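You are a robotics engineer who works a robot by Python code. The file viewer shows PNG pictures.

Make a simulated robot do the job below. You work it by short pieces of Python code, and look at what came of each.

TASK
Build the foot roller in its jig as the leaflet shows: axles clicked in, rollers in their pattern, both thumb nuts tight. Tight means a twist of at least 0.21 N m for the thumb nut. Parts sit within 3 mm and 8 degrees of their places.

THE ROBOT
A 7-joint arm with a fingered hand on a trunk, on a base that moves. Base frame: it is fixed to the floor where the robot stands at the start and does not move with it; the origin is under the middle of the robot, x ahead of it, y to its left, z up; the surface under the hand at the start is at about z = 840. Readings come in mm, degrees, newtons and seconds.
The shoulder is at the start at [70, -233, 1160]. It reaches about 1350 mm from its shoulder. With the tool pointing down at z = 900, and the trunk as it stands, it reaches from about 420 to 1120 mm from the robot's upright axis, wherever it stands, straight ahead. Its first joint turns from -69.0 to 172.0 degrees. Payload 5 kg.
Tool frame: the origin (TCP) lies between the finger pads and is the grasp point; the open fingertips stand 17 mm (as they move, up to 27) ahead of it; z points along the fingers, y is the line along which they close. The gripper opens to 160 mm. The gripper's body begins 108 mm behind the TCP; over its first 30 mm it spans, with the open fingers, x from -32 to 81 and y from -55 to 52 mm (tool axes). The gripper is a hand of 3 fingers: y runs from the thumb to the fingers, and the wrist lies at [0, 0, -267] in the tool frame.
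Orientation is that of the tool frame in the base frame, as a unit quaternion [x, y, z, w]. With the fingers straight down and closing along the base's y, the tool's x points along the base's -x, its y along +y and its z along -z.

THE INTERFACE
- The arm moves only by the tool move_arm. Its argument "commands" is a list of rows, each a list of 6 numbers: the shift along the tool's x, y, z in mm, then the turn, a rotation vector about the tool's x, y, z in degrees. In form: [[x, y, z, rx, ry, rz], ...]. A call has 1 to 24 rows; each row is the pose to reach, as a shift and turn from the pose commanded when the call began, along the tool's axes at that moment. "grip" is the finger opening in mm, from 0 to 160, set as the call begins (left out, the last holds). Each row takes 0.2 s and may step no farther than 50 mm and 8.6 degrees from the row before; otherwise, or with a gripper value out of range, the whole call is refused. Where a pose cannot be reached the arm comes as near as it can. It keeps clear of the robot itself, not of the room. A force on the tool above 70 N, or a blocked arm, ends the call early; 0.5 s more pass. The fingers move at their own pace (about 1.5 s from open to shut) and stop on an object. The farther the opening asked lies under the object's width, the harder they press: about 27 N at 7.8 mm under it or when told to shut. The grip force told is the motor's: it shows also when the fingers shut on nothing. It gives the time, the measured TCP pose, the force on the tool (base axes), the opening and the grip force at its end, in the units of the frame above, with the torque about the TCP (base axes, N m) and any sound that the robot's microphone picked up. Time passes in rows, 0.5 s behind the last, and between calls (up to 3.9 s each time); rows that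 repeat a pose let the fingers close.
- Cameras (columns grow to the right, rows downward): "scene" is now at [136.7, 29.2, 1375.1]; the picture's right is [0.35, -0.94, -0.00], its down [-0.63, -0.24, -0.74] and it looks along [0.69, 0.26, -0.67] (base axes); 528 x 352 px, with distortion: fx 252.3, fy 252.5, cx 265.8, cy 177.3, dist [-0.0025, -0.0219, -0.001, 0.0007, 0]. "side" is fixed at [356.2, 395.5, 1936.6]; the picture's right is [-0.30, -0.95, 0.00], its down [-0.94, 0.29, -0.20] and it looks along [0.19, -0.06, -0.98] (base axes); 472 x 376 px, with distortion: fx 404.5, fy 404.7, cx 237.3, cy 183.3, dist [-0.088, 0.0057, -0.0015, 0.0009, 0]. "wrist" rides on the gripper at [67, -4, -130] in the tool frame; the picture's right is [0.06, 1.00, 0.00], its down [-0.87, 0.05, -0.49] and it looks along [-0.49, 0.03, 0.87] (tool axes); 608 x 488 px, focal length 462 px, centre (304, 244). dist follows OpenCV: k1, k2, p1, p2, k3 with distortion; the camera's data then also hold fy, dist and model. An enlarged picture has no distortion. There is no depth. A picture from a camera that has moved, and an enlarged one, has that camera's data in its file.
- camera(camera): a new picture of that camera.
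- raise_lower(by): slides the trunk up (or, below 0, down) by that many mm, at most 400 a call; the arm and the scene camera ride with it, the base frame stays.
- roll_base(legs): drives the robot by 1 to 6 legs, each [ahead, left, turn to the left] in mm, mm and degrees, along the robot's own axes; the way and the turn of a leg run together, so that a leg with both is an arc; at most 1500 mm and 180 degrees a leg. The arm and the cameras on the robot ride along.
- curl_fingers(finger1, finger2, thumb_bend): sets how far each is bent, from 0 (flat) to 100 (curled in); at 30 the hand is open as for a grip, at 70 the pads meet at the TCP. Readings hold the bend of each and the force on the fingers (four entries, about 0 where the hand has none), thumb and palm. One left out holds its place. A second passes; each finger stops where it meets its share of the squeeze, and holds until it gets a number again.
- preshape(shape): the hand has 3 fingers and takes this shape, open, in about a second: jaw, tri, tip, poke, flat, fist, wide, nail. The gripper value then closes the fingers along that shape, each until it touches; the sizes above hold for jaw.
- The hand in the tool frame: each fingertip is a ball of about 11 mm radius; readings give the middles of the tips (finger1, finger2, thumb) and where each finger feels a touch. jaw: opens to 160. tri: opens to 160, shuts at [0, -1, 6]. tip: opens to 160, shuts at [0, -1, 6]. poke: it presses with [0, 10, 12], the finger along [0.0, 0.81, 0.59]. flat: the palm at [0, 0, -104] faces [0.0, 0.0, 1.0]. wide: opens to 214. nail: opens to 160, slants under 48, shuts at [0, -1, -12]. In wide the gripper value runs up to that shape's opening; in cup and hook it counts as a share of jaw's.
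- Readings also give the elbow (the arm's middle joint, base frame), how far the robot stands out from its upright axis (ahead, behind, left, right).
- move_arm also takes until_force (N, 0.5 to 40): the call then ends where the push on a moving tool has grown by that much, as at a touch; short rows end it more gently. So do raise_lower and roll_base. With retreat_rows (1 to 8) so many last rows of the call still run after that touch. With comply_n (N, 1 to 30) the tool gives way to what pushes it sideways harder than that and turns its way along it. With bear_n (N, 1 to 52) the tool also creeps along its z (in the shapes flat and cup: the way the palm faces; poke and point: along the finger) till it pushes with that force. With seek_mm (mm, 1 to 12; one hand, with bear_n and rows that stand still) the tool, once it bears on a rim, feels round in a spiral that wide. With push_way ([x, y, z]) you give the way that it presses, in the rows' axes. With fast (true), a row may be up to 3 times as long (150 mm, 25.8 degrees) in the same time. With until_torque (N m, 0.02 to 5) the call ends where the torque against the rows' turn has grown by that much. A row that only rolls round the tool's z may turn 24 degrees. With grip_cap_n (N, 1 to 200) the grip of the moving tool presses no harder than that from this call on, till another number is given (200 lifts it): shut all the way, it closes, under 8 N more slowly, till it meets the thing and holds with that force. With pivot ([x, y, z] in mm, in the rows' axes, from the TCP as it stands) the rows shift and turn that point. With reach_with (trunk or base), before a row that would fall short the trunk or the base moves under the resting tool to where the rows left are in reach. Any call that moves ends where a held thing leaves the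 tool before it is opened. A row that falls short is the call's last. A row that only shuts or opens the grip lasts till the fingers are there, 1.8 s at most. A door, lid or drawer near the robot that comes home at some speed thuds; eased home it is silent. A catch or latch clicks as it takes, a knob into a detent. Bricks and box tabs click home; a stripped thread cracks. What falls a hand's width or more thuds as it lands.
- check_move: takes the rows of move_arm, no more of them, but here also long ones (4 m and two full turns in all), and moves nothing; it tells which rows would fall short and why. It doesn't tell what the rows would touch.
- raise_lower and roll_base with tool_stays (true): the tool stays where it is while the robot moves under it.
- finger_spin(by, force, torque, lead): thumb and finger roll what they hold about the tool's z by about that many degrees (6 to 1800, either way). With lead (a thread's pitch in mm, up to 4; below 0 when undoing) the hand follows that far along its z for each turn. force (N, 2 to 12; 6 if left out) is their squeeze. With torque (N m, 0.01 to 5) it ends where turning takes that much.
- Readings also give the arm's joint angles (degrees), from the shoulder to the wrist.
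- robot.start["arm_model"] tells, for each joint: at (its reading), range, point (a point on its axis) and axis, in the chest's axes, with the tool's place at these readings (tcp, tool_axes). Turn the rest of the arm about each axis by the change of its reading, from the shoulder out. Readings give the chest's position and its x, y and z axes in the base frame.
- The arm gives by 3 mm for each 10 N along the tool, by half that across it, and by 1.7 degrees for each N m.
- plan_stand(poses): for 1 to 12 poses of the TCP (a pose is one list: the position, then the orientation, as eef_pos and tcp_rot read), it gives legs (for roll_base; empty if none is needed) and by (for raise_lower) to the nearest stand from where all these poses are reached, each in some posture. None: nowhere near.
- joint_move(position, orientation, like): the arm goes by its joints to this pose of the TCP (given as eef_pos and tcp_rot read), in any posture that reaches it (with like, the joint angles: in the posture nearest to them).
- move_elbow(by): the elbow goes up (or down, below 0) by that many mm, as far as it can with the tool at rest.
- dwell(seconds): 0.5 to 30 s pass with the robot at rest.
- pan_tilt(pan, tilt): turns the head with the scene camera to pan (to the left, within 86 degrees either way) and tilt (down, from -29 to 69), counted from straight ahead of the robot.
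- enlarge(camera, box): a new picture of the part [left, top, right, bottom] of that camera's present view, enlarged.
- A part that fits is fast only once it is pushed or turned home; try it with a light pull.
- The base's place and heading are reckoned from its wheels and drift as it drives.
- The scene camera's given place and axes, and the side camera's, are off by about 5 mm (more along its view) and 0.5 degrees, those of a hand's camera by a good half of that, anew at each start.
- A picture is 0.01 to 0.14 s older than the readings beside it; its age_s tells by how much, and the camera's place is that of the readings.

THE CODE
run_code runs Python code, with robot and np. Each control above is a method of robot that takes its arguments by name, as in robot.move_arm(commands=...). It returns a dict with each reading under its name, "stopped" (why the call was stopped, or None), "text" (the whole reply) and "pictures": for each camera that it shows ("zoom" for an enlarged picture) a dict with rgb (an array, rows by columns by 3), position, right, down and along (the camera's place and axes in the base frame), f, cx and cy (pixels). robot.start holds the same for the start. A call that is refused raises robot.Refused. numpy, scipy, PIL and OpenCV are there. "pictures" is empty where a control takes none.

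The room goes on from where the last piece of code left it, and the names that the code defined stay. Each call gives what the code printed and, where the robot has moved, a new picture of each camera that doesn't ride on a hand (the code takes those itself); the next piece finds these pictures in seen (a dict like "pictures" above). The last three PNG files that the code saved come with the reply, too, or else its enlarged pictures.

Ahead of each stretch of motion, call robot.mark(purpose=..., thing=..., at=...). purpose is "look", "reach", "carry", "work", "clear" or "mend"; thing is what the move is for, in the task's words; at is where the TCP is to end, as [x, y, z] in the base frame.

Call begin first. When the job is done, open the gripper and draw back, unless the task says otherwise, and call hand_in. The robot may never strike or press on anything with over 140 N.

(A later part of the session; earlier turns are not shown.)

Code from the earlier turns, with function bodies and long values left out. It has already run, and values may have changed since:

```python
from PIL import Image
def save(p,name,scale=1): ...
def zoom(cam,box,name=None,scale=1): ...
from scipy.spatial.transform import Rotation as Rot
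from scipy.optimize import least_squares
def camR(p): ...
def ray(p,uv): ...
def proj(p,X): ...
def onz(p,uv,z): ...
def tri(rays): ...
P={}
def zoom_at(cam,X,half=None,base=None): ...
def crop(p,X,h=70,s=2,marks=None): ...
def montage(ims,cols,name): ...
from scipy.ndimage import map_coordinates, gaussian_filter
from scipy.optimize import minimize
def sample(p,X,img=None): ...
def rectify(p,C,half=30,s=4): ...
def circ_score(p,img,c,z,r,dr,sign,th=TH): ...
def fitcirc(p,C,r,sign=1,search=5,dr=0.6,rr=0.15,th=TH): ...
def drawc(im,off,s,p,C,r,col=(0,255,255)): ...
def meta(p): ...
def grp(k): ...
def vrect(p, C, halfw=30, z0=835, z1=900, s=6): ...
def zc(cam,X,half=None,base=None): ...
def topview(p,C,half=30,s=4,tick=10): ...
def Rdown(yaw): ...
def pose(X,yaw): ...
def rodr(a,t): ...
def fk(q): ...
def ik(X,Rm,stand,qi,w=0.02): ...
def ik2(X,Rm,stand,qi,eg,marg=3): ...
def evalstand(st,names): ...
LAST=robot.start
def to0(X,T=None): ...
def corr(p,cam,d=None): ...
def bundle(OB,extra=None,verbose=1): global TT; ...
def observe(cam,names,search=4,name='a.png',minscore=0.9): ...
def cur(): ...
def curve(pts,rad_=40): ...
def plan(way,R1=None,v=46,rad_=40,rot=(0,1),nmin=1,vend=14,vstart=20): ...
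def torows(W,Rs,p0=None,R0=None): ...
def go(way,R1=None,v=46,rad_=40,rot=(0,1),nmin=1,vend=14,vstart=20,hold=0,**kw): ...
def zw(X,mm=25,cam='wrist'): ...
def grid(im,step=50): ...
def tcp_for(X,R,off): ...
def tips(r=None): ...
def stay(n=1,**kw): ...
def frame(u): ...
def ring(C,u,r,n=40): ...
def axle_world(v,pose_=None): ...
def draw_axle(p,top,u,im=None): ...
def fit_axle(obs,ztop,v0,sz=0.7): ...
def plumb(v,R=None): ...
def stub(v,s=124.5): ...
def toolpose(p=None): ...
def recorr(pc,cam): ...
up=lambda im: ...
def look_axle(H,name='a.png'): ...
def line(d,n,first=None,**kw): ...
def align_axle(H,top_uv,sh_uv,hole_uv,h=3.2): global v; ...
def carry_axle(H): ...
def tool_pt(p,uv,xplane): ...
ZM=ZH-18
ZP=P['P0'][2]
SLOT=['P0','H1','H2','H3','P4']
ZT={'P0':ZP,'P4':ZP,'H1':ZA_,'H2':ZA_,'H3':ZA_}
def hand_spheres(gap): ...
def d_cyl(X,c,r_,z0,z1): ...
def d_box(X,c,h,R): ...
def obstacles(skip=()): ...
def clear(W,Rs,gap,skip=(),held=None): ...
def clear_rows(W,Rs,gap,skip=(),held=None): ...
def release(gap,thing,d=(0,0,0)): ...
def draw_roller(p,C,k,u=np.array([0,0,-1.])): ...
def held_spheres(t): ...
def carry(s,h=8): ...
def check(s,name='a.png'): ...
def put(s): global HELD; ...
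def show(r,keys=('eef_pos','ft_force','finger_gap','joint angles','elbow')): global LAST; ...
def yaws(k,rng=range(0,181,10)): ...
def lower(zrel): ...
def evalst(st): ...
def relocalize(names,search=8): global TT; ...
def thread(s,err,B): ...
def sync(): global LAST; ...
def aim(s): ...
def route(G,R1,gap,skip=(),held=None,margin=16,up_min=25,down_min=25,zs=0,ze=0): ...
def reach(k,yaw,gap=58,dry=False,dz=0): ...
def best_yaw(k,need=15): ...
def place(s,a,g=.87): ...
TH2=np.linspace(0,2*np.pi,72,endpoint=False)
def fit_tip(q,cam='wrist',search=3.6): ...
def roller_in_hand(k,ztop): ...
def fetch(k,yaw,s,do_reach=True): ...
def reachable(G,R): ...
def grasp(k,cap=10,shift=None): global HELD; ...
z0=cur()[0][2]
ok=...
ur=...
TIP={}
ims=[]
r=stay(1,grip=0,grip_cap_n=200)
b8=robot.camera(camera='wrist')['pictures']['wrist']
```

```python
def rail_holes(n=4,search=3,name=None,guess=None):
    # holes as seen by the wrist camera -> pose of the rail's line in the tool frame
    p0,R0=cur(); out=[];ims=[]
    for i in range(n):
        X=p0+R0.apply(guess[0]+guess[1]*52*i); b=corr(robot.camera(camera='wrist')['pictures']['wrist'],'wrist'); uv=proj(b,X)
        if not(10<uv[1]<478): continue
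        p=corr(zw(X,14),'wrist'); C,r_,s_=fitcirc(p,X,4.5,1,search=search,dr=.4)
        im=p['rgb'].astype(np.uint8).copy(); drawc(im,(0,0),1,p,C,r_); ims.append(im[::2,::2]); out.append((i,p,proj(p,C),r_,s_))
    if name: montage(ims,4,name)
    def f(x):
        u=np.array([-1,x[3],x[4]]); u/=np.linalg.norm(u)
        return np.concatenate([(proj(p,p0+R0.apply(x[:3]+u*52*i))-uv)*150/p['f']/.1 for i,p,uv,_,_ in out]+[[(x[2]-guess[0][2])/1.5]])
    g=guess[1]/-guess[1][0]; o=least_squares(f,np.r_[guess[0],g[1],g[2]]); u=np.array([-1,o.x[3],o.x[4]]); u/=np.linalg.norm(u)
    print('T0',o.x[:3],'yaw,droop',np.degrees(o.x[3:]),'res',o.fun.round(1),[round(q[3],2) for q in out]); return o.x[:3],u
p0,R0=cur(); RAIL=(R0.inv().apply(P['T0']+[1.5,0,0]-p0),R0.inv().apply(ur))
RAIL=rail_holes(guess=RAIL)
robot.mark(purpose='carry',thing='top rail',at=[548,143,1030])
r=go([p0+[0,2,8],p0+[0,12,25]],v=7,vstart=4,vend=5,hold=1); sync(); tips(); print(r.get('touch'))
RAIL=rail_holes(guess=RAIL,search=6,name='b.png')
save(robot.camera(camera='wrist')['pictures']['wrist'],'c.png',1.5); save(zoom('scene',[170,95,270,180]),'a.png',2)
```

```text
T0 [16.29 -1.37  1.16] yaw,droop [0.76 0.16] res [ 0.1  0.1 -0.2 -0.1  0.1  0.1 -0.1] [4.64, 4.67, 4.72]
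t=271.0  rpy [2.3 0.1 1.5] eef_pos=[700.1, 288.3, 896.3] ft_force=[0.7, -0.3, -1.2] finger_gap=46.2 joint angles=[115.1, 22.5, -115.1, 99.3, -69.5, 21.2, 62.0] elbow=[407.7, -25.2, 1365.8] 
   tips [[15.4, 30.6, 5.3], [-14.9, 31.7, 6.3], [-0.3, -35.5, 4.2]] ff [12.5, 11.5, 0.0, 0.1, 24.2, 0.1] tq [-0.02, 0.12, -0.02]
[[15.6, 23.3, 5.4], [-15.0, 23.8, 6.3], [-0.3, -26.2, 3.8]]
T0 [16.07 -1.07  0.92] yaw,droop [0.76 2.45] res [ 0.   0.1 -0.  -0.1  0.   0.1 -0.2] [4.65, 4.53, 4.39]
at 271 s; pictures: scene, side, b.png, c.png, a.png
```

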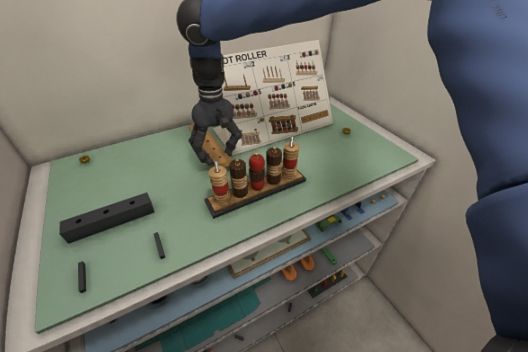

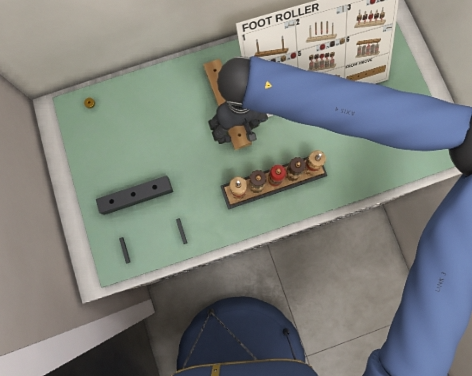

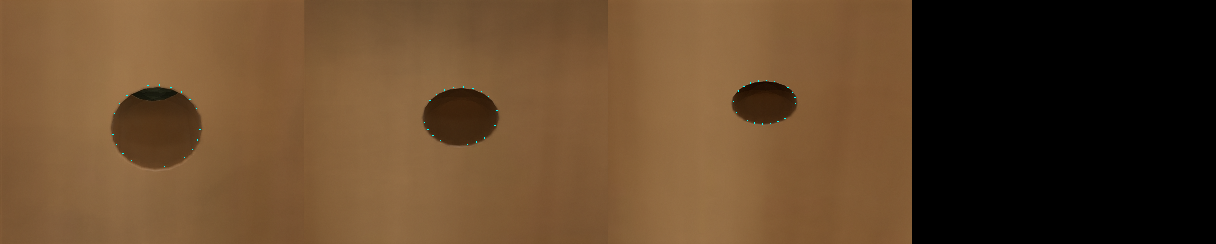

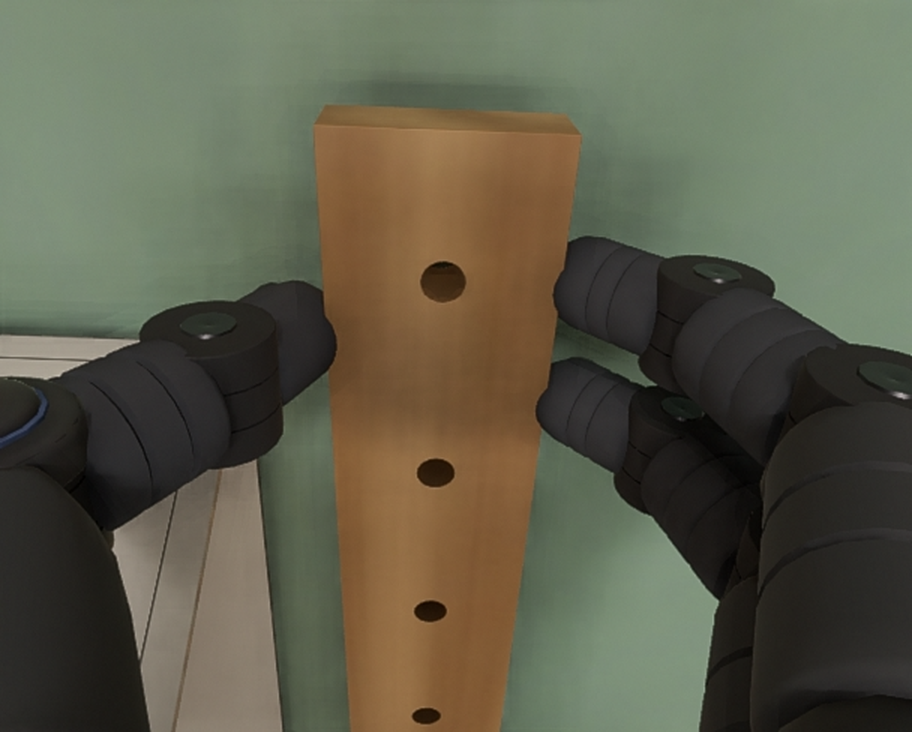

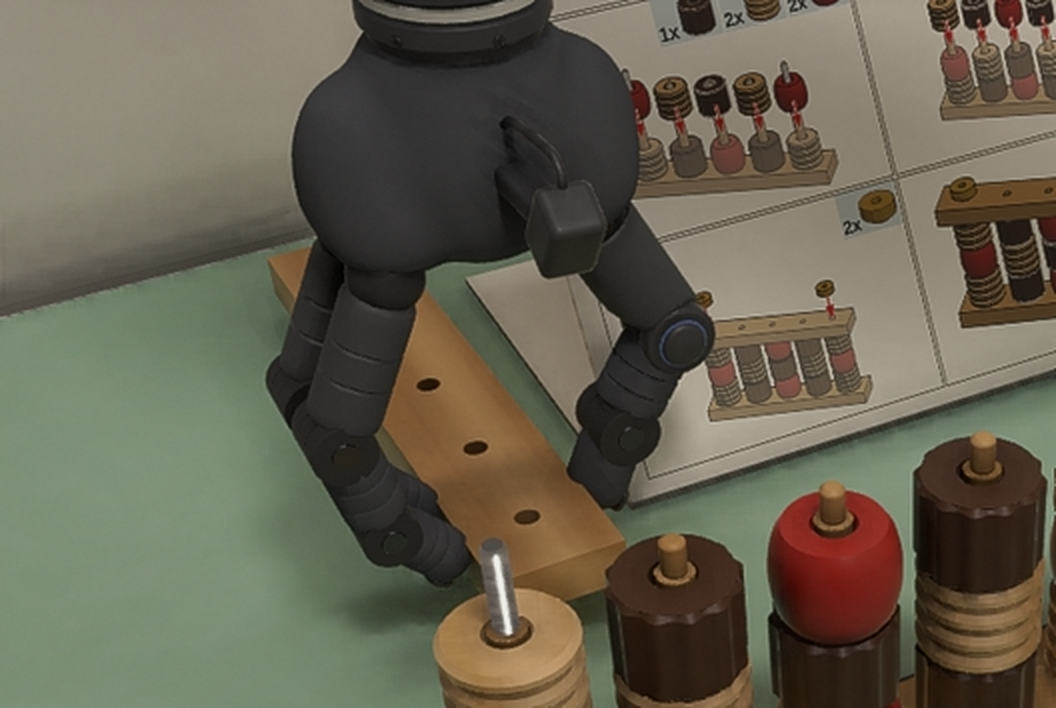

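```python
sync(); RAIL=rail_holes(guess=RAIL,search=3)
def rail_spheres(RAIL):
    t,u=RAIL; w=np.cross([0,0,1.],u); S=[]
    for s in np.linspace(-26,234,11):
        for b in(-16,16): S.append(list(t+u*s+w*b+[0,0,9])+[12])
    return np.array(S)
def rail_goal(RAIL,h,roll=2.2,tilt=0.):
    # tool pose that lays the rail's line on P4->P0, its underside h over the stud tips
    t,u=RAIL; n=Rot.from_euler('x',roll,degrees=True).apply([0,0,1.]); n=n-u*(n@u); n/=np.linalg.norm(n)
    U=(P['P0']-P['P4']); U/=np.linalg.norm(U); U=U*np.cos(np.radians(tilt))+np.array([0,0,np.sin(np.radians(tilt))]); N=np.array([0,0,-1.]); N=N-U*(N@U); N/=np.linalg.norm(N)
    R=Rot.from_matrix(np.c_[U,N,np.cross(U,N)]@np.c_[u,n,np.cross(u,n)].T)
    return P['P4']+[0,0,h+18]-R.apply(t),R
G,Rg=rail_goal(RAIL,14); print(G,(Rg*Rdown(0).inv()).as_euler('xyz',degrees=True))
p0,R0=cur(); way=[p0+[-15,25,95],np.array([610,250,1075.]),G+[0,0,25],G]
W,Rs=plan(way,Rg,v=26,rad_=[60,60,20],rot=(.2,.9),vend=8,vstart=8); print(len(W))
c=clear_rows(W,Rs,48,skip=('rail',),held=rail_spheres(RAIL)); print(c.round(0))
print(robot.check_move(commands=torows(W[::2],Rs[::2]))['text'])
```

```text
T0 [16.14 -1.07  0.78] yaw,droop [0.75 2.49] res [ 0.1  0.  -0.1  0.   0.1 -0.1  0.   0.1 -0.1] [4.65, 4.62, 4.52, 4.47]
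[ 544.35  141.16 1035.92] [ 2.24 -2.46 90.62]
17
[25. 31. 37. 41. 54. 57. 55. 60. 61. 63. 66. 60. 46. 40. 35. 19. 12.]
every row is in reach
fingertips at the last pose, as now bent (base frame): [[511.0, 127.0, 1028.0], [510.0, 157.0, 1029.0], [577.0, 142.0, 1028.0]]
at 271 s; pictures: scene, side, 964_zoom.png, 967_zoom.png, 970_zoom.png
```

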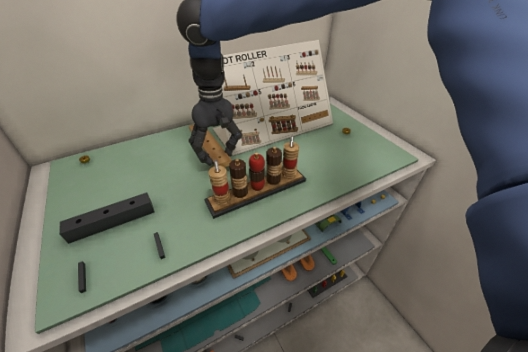

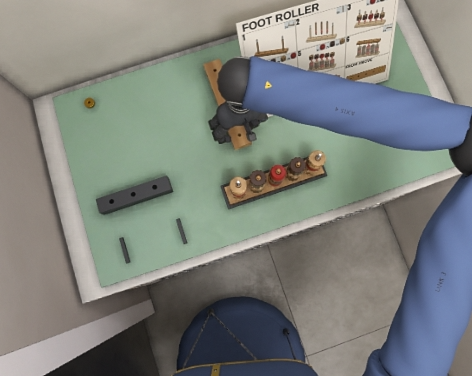

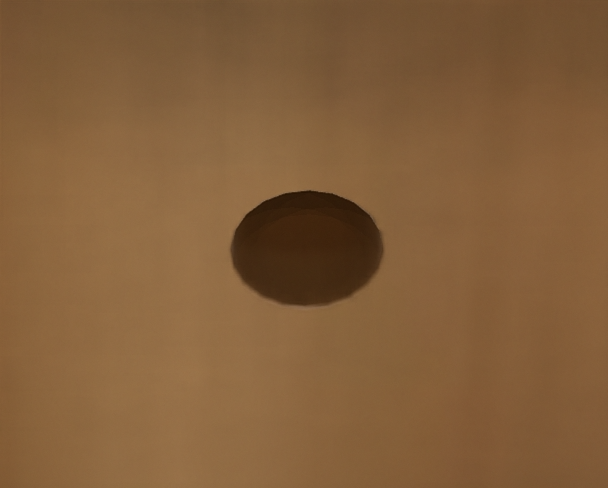

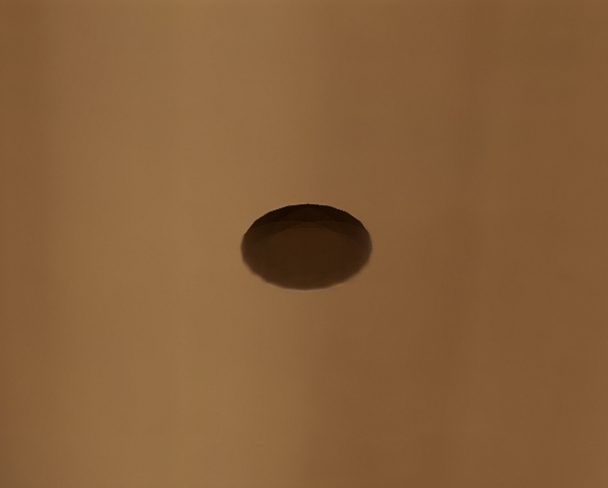

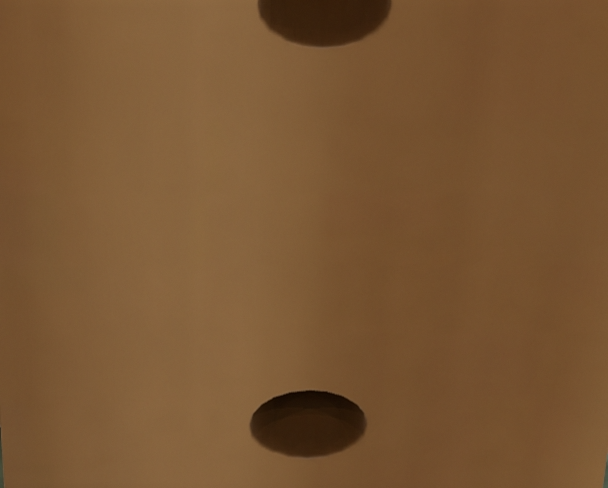

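```python
G,Rg=rail_goal(RAIL,20); way=[p0+[-15,25,95],np.array([610,250,1080.]),G+[0,0,22],G]
robot.mark(purpose='carry',thing='top rail',at=G.tolist())
r=go(way,Rg,v=26,rad_=[60,60,20],rot=(.2,.9),vend=8,vstart=8); sync(); tips(); print(r.get('touch'))
RAIL=rail_holes(guess=RAIL,search=6)
def rail_state(name='b.png'):
    p0,R0=cur(); H=[p0+R0.apply(RAIL[0]+RAIL[1]*52*i) for i in range(5)]; ims=[]; out={}
    for i,q in enumerate(SLOT[::-1]):
        print(q,'wrist: hole-tip',(H[i]-[0,0,18]-np.r_[P[q][:2],ZP]).round(1),end=' ')
        for cam in('side','scene'):
            p=corr(zw(H[i],10,cam),cam); C,r_,s_=fitcirc(p,H[i],4.5,1,search=5,dr=.6)
            im,off=crop(p,C,h=24,s=4); im=im.copy(); drawc(im,off,4,p,C,r_); ims.append(im)
            if s_>1.1: out[cam,q]=(C,p); print('|',cam,(C[:2]-(TIP['side',q][:2] if cam=='side' else P[q][:2])).round(2),end=' ')
        if ('side',q) in out and ('scene',q) in out:
            X,e=tri([ray(out[c,q][1],proj(out[c,q][1],out[c,q][0])) for c in('side','scene')]); print('| tri z',round(X[2]-18-ZP,1),end='')
        print()
    montage(ims[::2]+ims[1::2],5,name); return out
out=rail_state()
save(robot.camera(camera='wrist')['pictures']['wrist'],'c.png',1.5); save(zoom('scene',[195,110,335,215]),'a.png',2)
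```

```text
t=275.0  rpy [ 2.2 -2.5 90.4] eef_pos=[541.9, 141.8, 1041.1] ft_force=[0.9, 0.0, -2.4] finger_gap=46.1 joint angles=[139.4, 38.6, -126.9, 116.9, -69.9, 34.5, -31.0] elbow=[209.5, -131.5, 1488.5] 
   tips [[15.4, 30.6, 5.3], [-14.9, 31.7, 6.3], [-0.3, -35.5, 4.2]] ff [12.7, 11.5, 0.0, 0.0, 24.2, 0.1] tq [-0.12, 0.01, -0.01]
[[14.6, 23.3, 5.1], [-15.1, 24.3, 6.1], [0.1, -25.9, 3.9]]
T0 [15.55 -1.    0.9 ] yaw,droop [0.71 3.59] res [ 0.1 -0.  -0.1 -0.1 -0.1  0.1  0.1 -0.1  0.1] [4.59, 4.53, 4.51, 4.43]
P4 wrist: hole-tip [-3.5  1.3 18.1] 
H3 wrist: hole-tip [-3.2  1.2 17.1] | side [-3.93 -0.25] | scene [-3.91 -0.28] | tri z 17.5
H2 wrist: hole-tip [-2.9  1.2 16.1] | side [-3.53 -0.06] | scene [-3.98 -0.08] | tri z 16.2
H1 wrist: hole-tip [-2.6  1.1 15.1] | side [-3.26 -0.06] | scene [-3.89  0.11] | tri z 15.0
P0 wrist: hole-tip [-2.7  1.1 14.2] | side [-3.1   0.05] | scene [-4.07  0.12] | tri z 14.0
at 275 s; pictures: scene, side, b.png, c.png, a.png
```

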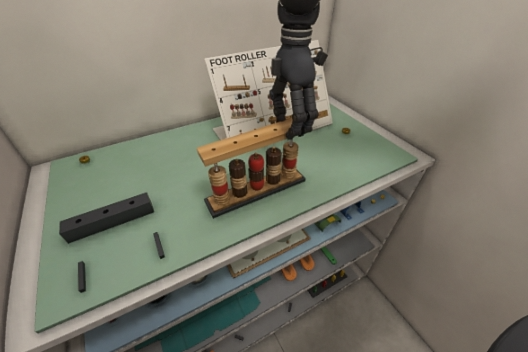

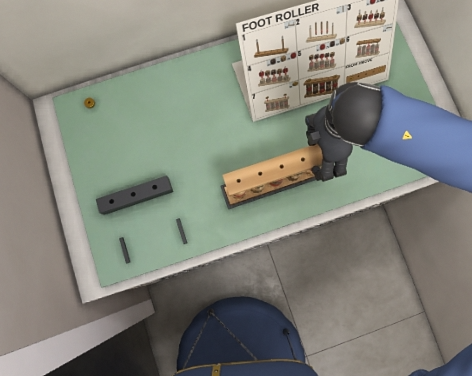

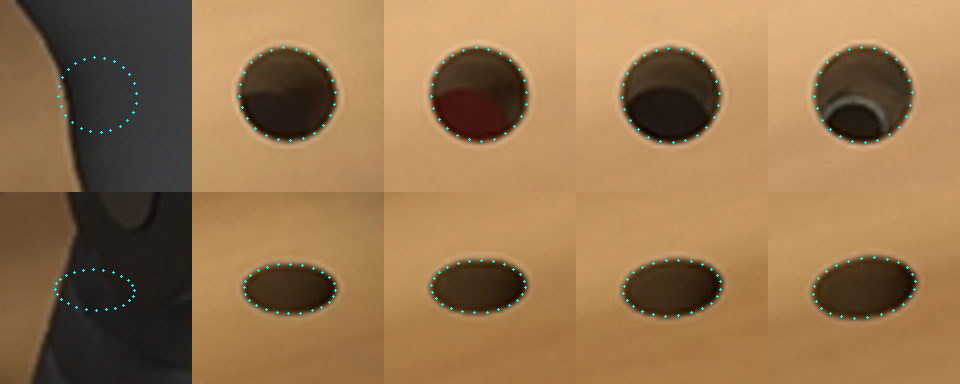

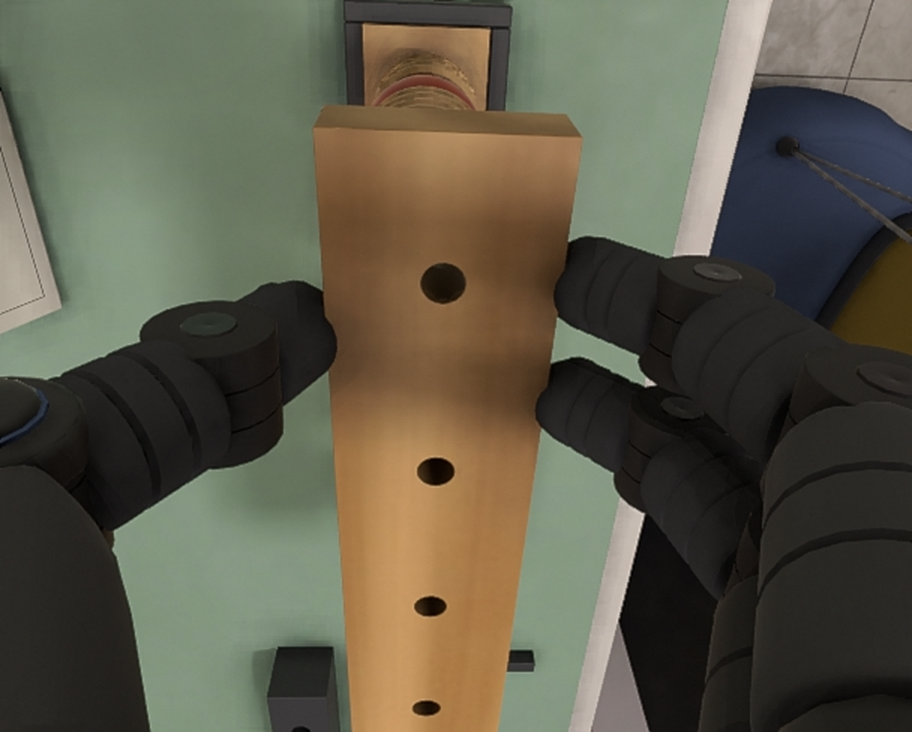

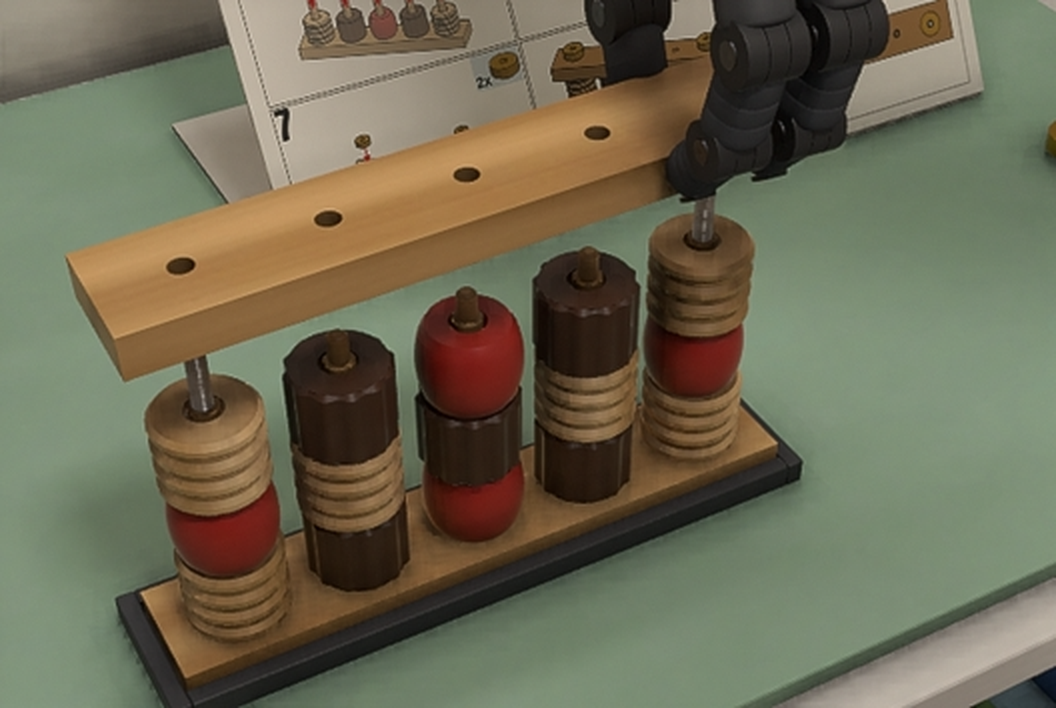

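```python
def rail_move(d,yaw=0,pitch=0,n=4,hold=0,**kw):
    # shift of the hole at the hand, yaw about it, pitch raises the far end
    p0,R0=cur(); c=p0+R0.apply(RAIL[0]+[0,0,9]); U=(P['P0']-P['P4'])/np.linalg.norm(P['P0']-P['P4']); ax=np.cross(U,[0,0,1.]); W=[];Rs=[]
    d=np.array(d,float)
    for i in range(n):
        f=(i+1)/n; g=min(1,f*2); dR=Rot.from_euler('z',yaw*g,degrees=True)*Rot.from_rotvec(ax*np.radians(pitch*g))
        W.append(c+d*[g,g,f]+dR.apply(p0-c)); Rs.append(dR*R0)
    W+=[W[-1]]*hold; Rs+=[Rs[-1]]*hold
    r=show(robot.move_arm(commands=torows(W,Rs),**kw)); sync(); return r
r=rail_move([3.8,.3,-15],yaw=.25,pitch=1.5,n=4)
RAIL=rail_holes(guess=RAIL,search=3); out=rail_state()
```

```text
t=276.2  rpy [ 2.  -4.  90.7] eef_pos=[545.7, 142.3, 1025.3] ft_force=[0.2, -0.2, -2.0] finger_gap=46.1 joint angles=[137.8, 39.4, -126.7, 116.9, -68.6, 33.4, -30.9] elbow=[210.3, -135.1, 1476.6] 
T0 [15.62 -0.96  0.6 ] yaw,droop [0.68 3.7 ] res [-0.   0.1  0.  -0.1 -0.  -0.   0.   0.1 -0.2] [4.6, 4.56, 4.58, 4.59]
P4 wrist: hole-tip [-0.1  1.2  3.6] 
H3 wrist: hole-tip [0.1 1.1 3.8] | side [0.34 0.57] | scene [-1.11  1.24] | tri z 2.9
H2 wrist: hole-tip [0.3 1.1 4. ] | side [0.66 0.68] | scene [-1.03  1.19] | tri z 3.0
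H1 wrist: hole-tip [0.5 1.1 4.2] | side [0.96 0.64] | scene [-0.86  1.18] | tri z 3.0
P0 wrist: hole-tip [0.4 1.  4.4] | side [1.51 0.57] | scene [-0.99  1.06] | tri z 2.8
at 276 s; pictures: scene, side, b.png
```

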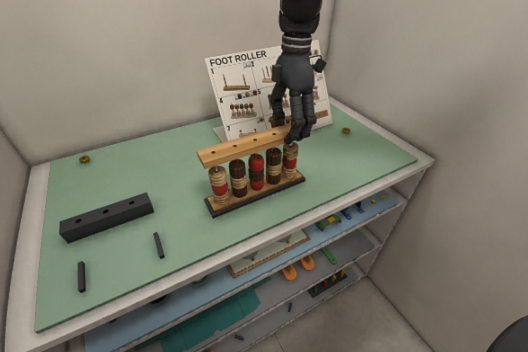

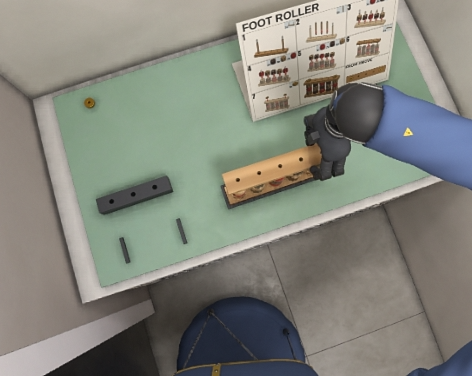

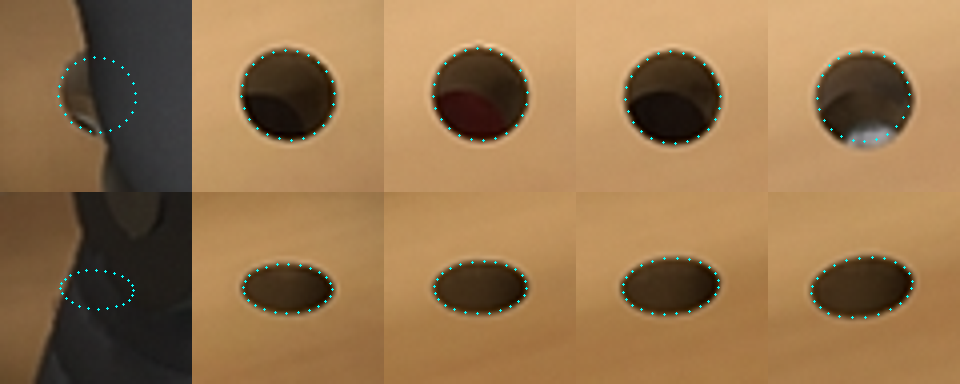

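```python
r=rail_move([-.5,-.4,-11],yaw=.3,pitch=.1,n=6,until_force=3); tips()
RAIL=rail_holes(guess=RAIL,search=3); out=rail_state()
save(zoom('scene',[195,110,335,215]),'a.png',2)
```

```text
t=277.9  rpy [ 1.8 -4.3 91. ] eef_pos=[545.3, 141.8, 1013.6] ft_force=[0.2, 0.6, -2.3] finger_gap=46.1 joint angles=[137.0, 39.9, -126.8, 117.4, -68.0, 32.3, -31.1] elbow=[212.4, -138.7, 1469.4] 
   tips [[15.4, 30.6, 5.3], [-14.9, 31.7, 6.3], [-0.3, -35.5, 4.2]] ff [12.7, 11.7, 0.0, 0.0, 24.2, 0.1] tq [-0.12, 0.03, 0.02]
T0 [15.74 -0.99  0.38] yaw,droop [0.69 3.82] res [ 0.1  0.1 -0.2 -0.1  0.   0.1  0.1 -0.  -0.1] [4.62, 4.57, 4.61, 4.59]
P4 wrist: hole-tip [-0.5  0.  -8.2] 
H3 wrist: hole-tip [-0.8 -0.1 -7.9] | side [ 0.09 -0.46] | scene [-1.29 -0.12] | tri z -8.7
H2 wrist: hole-tip [-1.  -0.1 -7.5] | side [-0.09 -0.42] | scene [-1.7 -0.2] | tri z -8.4
H1 wrist: hole-tip [-1.2 -0.2 -7.1] | side [-0.21 -0.52] | scene [-2.03 -0.26] | tri z -8.3
P0 wrist: hole-tip [-1.8 -0.3 -6.8] | scene [-2.69 -0.31]
at 278 s; pictures: scene, side, b.png, a.png
```

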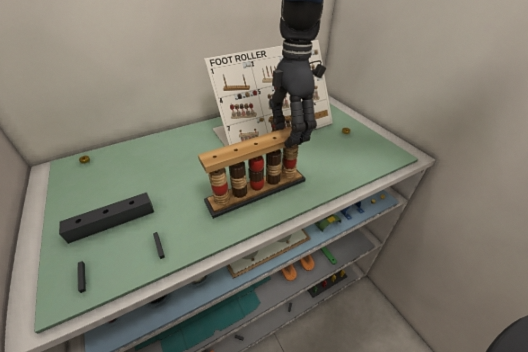

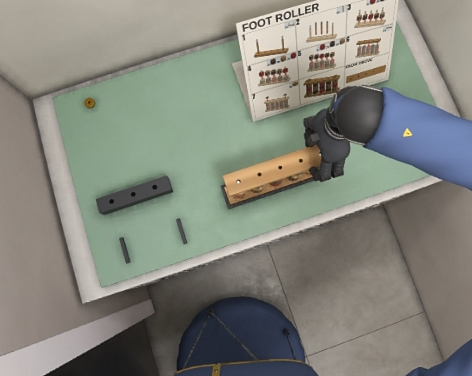

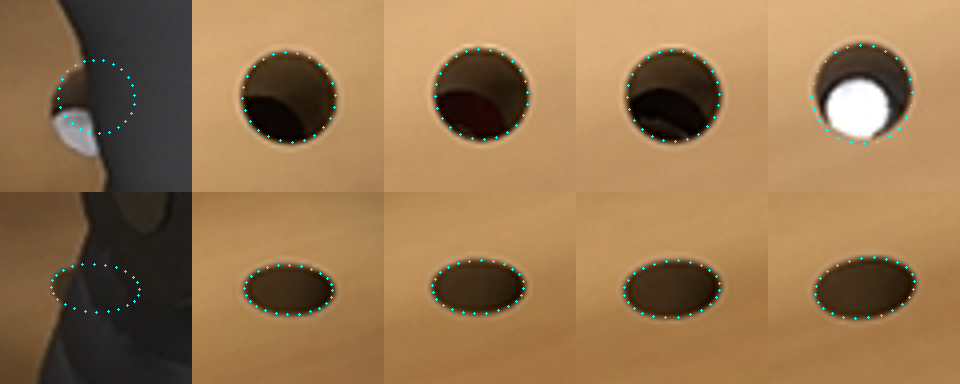

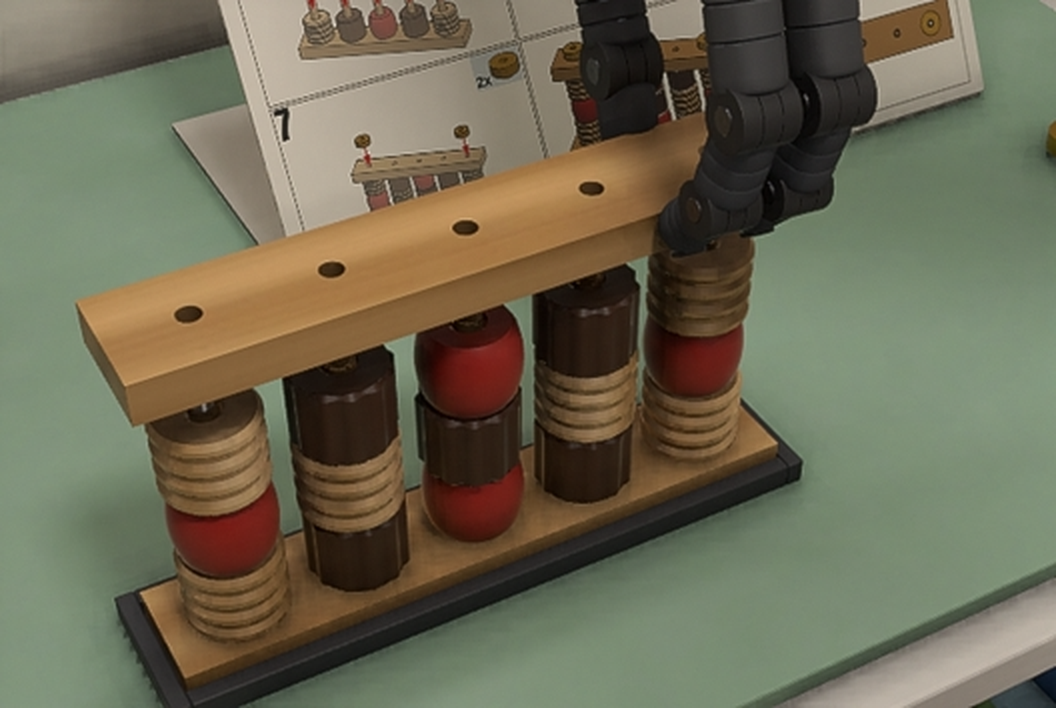

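```python
r=rail_move([.1,.4,-25],yaw=-.05,pitch=-.1,n=8,until_force=4.5); tips()
RAIL=rail_holes(guess=RAIL,search=3); out=rail_state()
save(zoom('scene',[195,110,335,215]),'a.png',2); save(robot.camera(camera='wrist')['pictures']['wrist'],'c.png',1.5)
```

```text
t=280.1 STOP stopped in row 8: the force on the tool changed by as much as was asked; the commanded pose now lies on the row's line, as far along as the tool got rpy [ 1.9 -3.9 91. ] eef_pos=[544.5, 140.5, 991.8] ft_force=[-0.8, 0.3, -0.8] finger_gap=46.2 joint angles=[135.5, 39.9, -127.6, 118.1, -66.6, 30.3, -30.3] elbow=[219.8, -143.3, 1461.6] {'stopped in row 8': "the force on the tool changed by as much as was asked; the commanded pose now lies on the row's line, as far along as the tool got"}
   tips [[15.4, 30.6, 5.3], [-14.9, 31.7, 6.3], [-0.3, -35.5, 4.2]] ff [12.5, 12.2, 0.0, 0.0, 25.0, 0.0] tq [-0.14, 0.03, -0.02]
T0 [17.21 -1.16 -1.82] yaw,droop [0.67 4.31] res [ 0.3  0.5 -0.4 -1.1 -0.1  0.4  0.3  0.1 -1.5] [4.44, 4.55, 4.58, 4.59]
P4 wrist: hole-tip [  1.3  -0.6 -27.6] 
H3 wrist: hole-tip [  1.1  -0.7 -27.9] | side [-0.95  0.45] | scene [-3.67  1.39] | tri z -30.0
H2 wrist: hole-tip [  0.9  -0.7 -28.1] | side [-0.92  0.1 ] | scene [-3.53  0.87] | tri z -30.1
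H1 wrist: hole-tip [  0.6  -0.8 -28.4] | side [-0.98  0.05] | scene [-3.22  0.47] | tri z -30.1
P0 wrist: hole-tip [  0.   -0.9 -28.7]
at 280 s; pictures: scene, side, b.png, a.png, c.png
```

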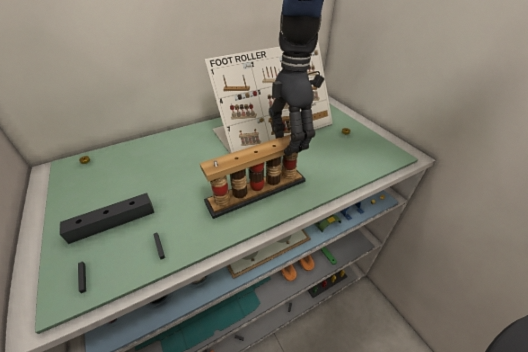

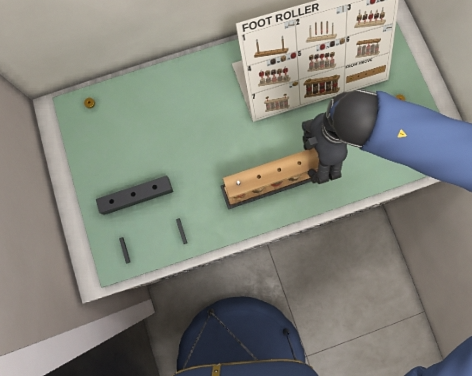

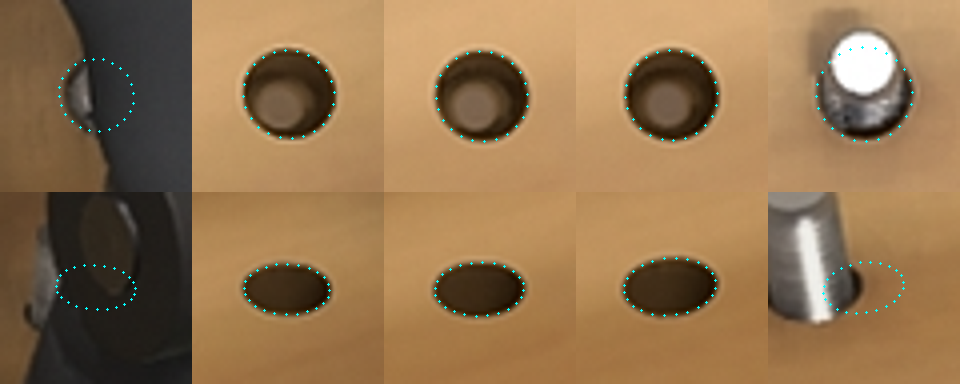

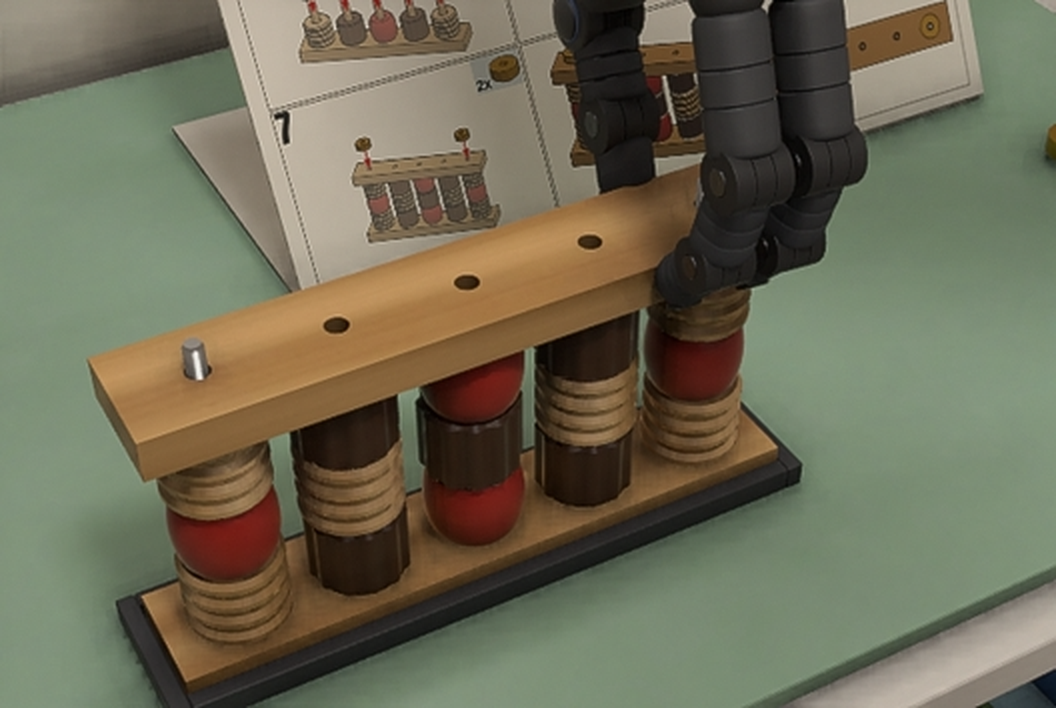

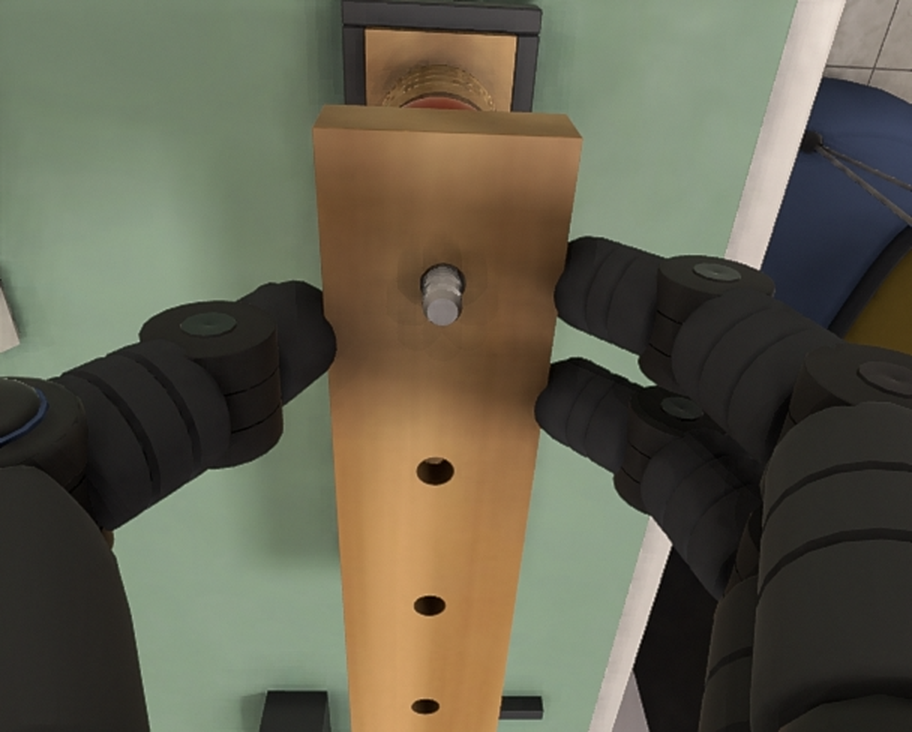

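```python
robot.mark(purpose='clear',thing='top rail',at=cur()[0].tolist())
r=show(robot.preshape(shape='nail')); sync(); tips(); RAIL_ON=True; ZR=ZP-12
def hand_spheres(gap):
    a=gap/2+11; S=[]
    for x,sg,r_ in((15,1,11.5),(-15,1,11.5),(0,-1,12.5)):
        J=[(a,6.5,r_),(a+27,-10,14),(max(70,a+12),-52,15),(36,-104,15)]
        for (y0,z0,r0),(y1,z1,r1) in zip(J[:-1],J[1:]):
            for t in np.linspace(0,1,5): S.append([x,sg*(y0+(y1-y0)*t),z0+(z1-z0)*t,r0+(r1-r0)*t])
    for x in(-22,0,22):
        for y in(-42,-21,0,21,42):
            for z in(-117,-150): S.append([x,y,z,14])
    for x in(58,74):
        for y in(-12,4):
            for z in(-118,-140): S.append([x,y,z,11])
    S+=[[42,-4,-135,8],[-48,0,-152,15],[-48,0,-185,15],[0,0,-200,50],[0,0,-267,65]]
    return np.array(S,float)
for yw in(30,45,60,75,91,120,150):
    G=np.r_[P['N1'][:2],ZM+3]; print(yw,clear([G+[0,0,z] for z in(0,20,40,80)],[Rdown(yw)]*4,44,skip=('N1',)))
G=tcp_for(np.r_[P['N1'][:2],ZM+45],Rdown(55),[0,2.5,0]); p0,R0=cur()
way=[p0+[0,0,60],np.r_[G[:2],960],G]
W,Rs=plan(way,Rdown(55),rad_=[45,50],rot=(.15,.85),vend=10); print(clear_rows(W,Rs,160).round(0),clear_rows(W,Rs,44).round(0))
print(robot.check_move(commands=torows(W,Rs))['text'])
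```

```text
t=281.0  rpy [ 1.9 -4.1 91. ] eef_pos=[544.8, 140.6, 991.4] ft_force=[0.1, 0.1, 0.2] finger_gap=158.7 joint angles=[135.5, 39.9, -127.6, 118.1, -66.6, 30.3, -30.4] elbow=[222.1, -143.3, 1463.9] 
   tips [[15.3, 86.2, 7.6], [-15.4, 88.0, 7.7], [0.0, -88.9, 6.0]] ff [0.1, 0.0, 0.0, 0.0, 0.0, 0.0] tq [0.0, 0.01, -0.04]
30 [(44.4, 'leaf'), (48.1, 'leaffoot'), (95.0, 'walls')]
45 [(33.8, 'leaf'), (37.0, 'leaffoot'), (100.9, 'walls')]
60 [(21.1, 'leaf'), (23.1, 'leaffoot'), (91.2, 'walls')]
75 [(6.9, 'leaf'), (8.0, 'leaffoot'), (86.2, 'walls')]
91 [(-5.7, 'leaf'), (-2.9, 'leaffoot'), (86.4, 'walls')]
120 [(0.5, 'leaf'), (3.4, 'leaffoot'), (93.6, 'walls')]
150 [(19.9, 'leaf'), (24.0, 'leaffoot'), (89.0, 'walls')]
[54. 65. 55. 38. 44. 67. 56. 44. 34. 46. 47. 46. 45.] [  1.  28.  24.  27.  52.  80. 103.  88.  74.  61.  47.  29.  21.]
every row is in reach
fingertips at the last pose, as now bent (base frame): [[585.0, -158.0, 889.0], [601.0, -133.0, 890.0], [738.0, -247.0, 892.0]]
at 281 s; pictures: scene, side
```

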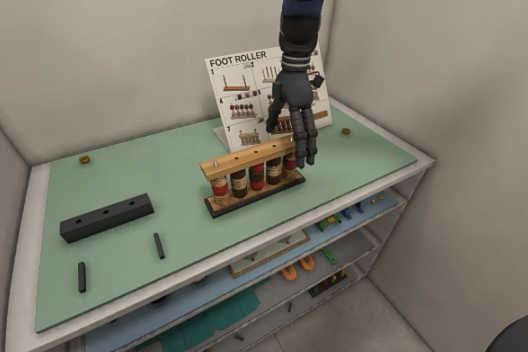

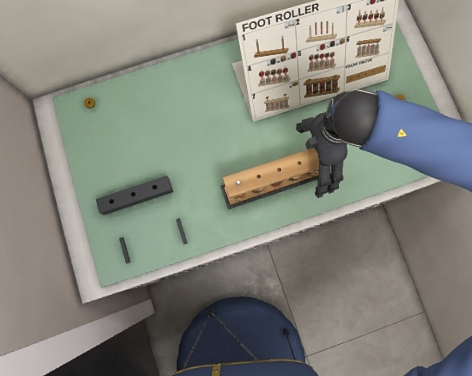

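```python
robot.mark(purpose='reach',thing='thumb nut',at=[G[0],G[1],ZM+10])
r=go(way,Rdown(55),rad_=[45,50],rot=(.15,.85),vend=10,grip=40); sync(); tips(); print(cur()[0]-G,r['stands out'])
def nut_fit(X,search=5,cam='wrist'):
    p=corr(zw(X,26,cam),cam); img=np.log(gaussian_filter(p['rgb'].astype(float),(1,1,0))+12); e=np.c_[np.cos(TH2),np.sin(TH2),0*TH2]
    Cs=[(0.5,4.0),(0,4.6),(0,14.2)]
    def sc_(c): return np.mean([np.mean(np.sqrt(np.minimum(np.linalg.norm(sample(p,np.r_[c,X[2]-s]+e*(r_+.35),img)-sample(p,np.r_[c,X[2]-s]+e*(r_-.35),img),axis=1),.6))) for s,r_ in Cs])
    g=np.arange(-search,search+.01,.4); best=max((sc_(X[:2]+[a,b]),a,b) for a in g for b in g); x0=X[:2]+best[1:]
    o_=minimize(lambda c:-sc_(c),x0,method='Nelder-Mead',options=dict(initial_simplex=np.vstack([x0,x0+np.eye(2)*.25]),xatol=.02))
    C=np.r_[o_.x,X[2]]; im=p['rgb'].astype(np.uint8).copy()
    for s,r_ in Cs+[(12,14.8)]: drawc(im,(0,0),1,p,C-[0,0,s],r_)
    return C,-o_.fun,im,p
P['N1'][2]=P['N2'][2]=P['N1'][2]+0.0; print(P['N1'],ZM)
C,s_,im,p=nut_fit(P['N1']); p0,R0=cur(); print(C-P['N1'],s_,'in tool',R0.inv().apply(C-p0)); Image.fromarray(im).save('b.png')
save(robot.camera(camera='wrist')['pictures']['wrist'],'c.png',1.5); save(zoom('scene',[310,85,400,150]),'a.png',2)
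```

```text
t=284.2  rpy [ 0.1 -0.1 55.1] eef_pos=[664.2, -196.4, 897.2] ft_force=[0.5, 0.4, -0.6] finger_gap=39.0 joint angles=[123.9, 45.5, -138.0, 82.4, -70.9, 25.4, -36.0] elbow=[238.1, -190.4, 1362.0] 
   tips [[15.5, 31.4, -12.7], [-14.9, 30.8, -11.8], [-0.2, -32.2, -12.8]] ff [0.2, 0.1, 0.0, 0.0, 0.0, 0.1] tq [0.0, 0.01, 0.01]
[ 0.28 -1.5   0.39] [935.0, 280.0, 280.0, 721.0]
[ 661.49 -193.63  864.3 ] 850.7975942940476
[3.24 2.58 0.  ] 0.7398511476813866 in tool [-5.11  2.36 31.88]
at 284 s; pictures: scene, side, b.png, c.png, a.png
```

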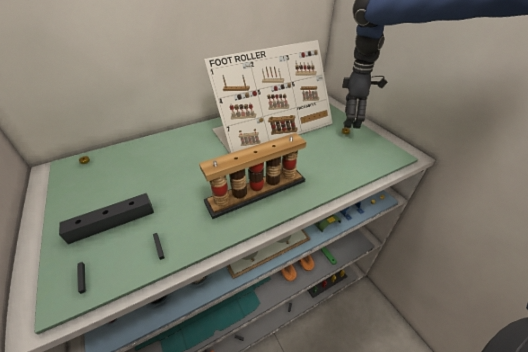

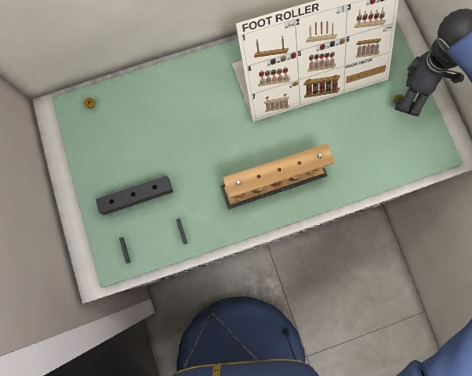

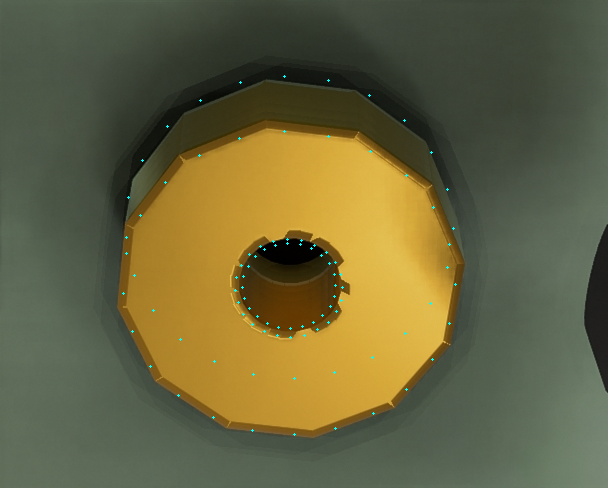

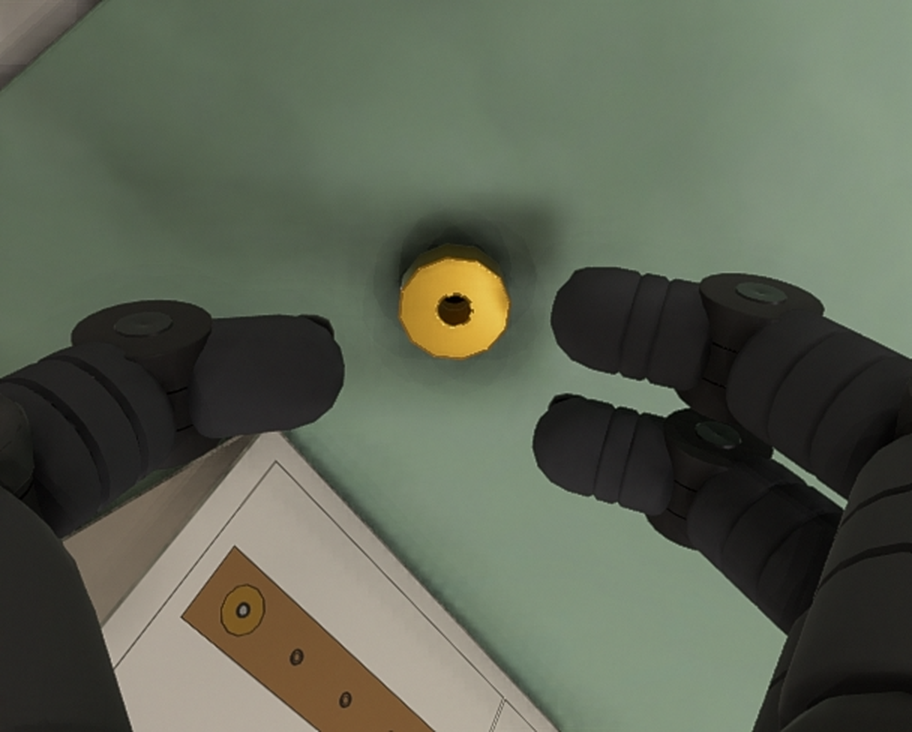

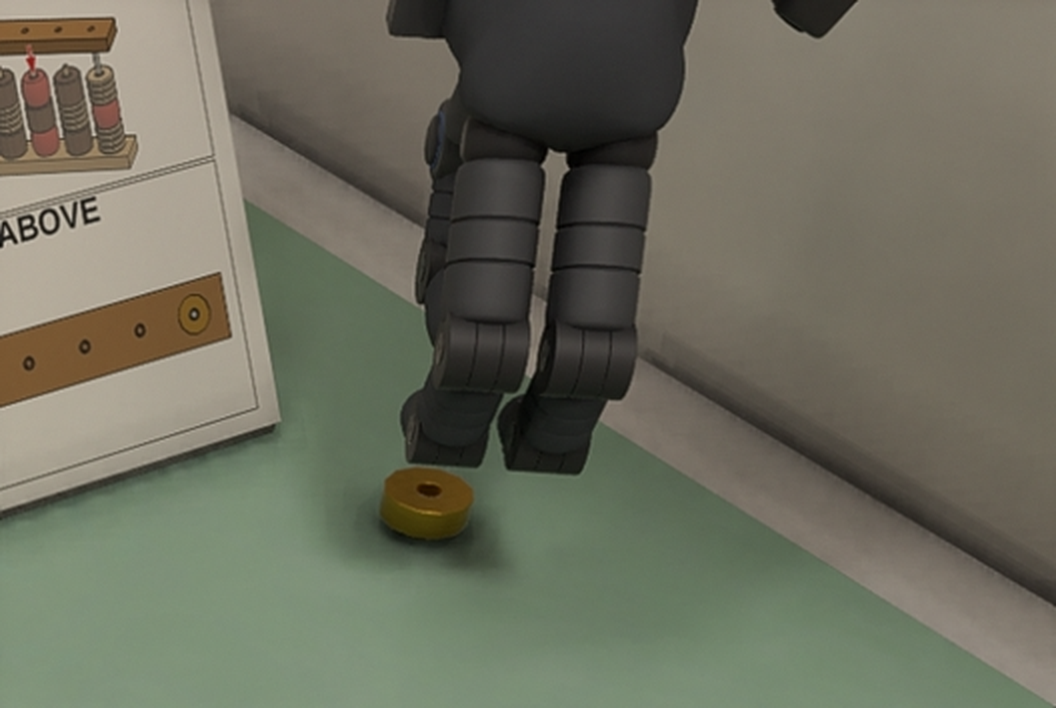

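```python
print(cur()[0]); print(LAST.keys())
r=robot.camera(camera='wrist'); p=r['pictures']['wrist']; save(p,'w.png',1.5)
```

```text
[ 663.81 -196.57  896.19]
dict_keys(['stopped', 'text', 't', 'eef_pos', 'tcp_rot', 'ft_force', 'wrist_torque', 'finger_gap', 'grasp_force', 'shape', 'bend', 'finger forces', 'fingertips', 'joint angles', 'elbow', "joints allow a turn about the tool's z of", 'trunk travel left (down, up)', 'robot x, y, heading', 'stands out', 'chest position', 'chest axes', 'head pan, tilt', 'pictures', 'eef_raw'])
at 284 s; pictures: w.png
```

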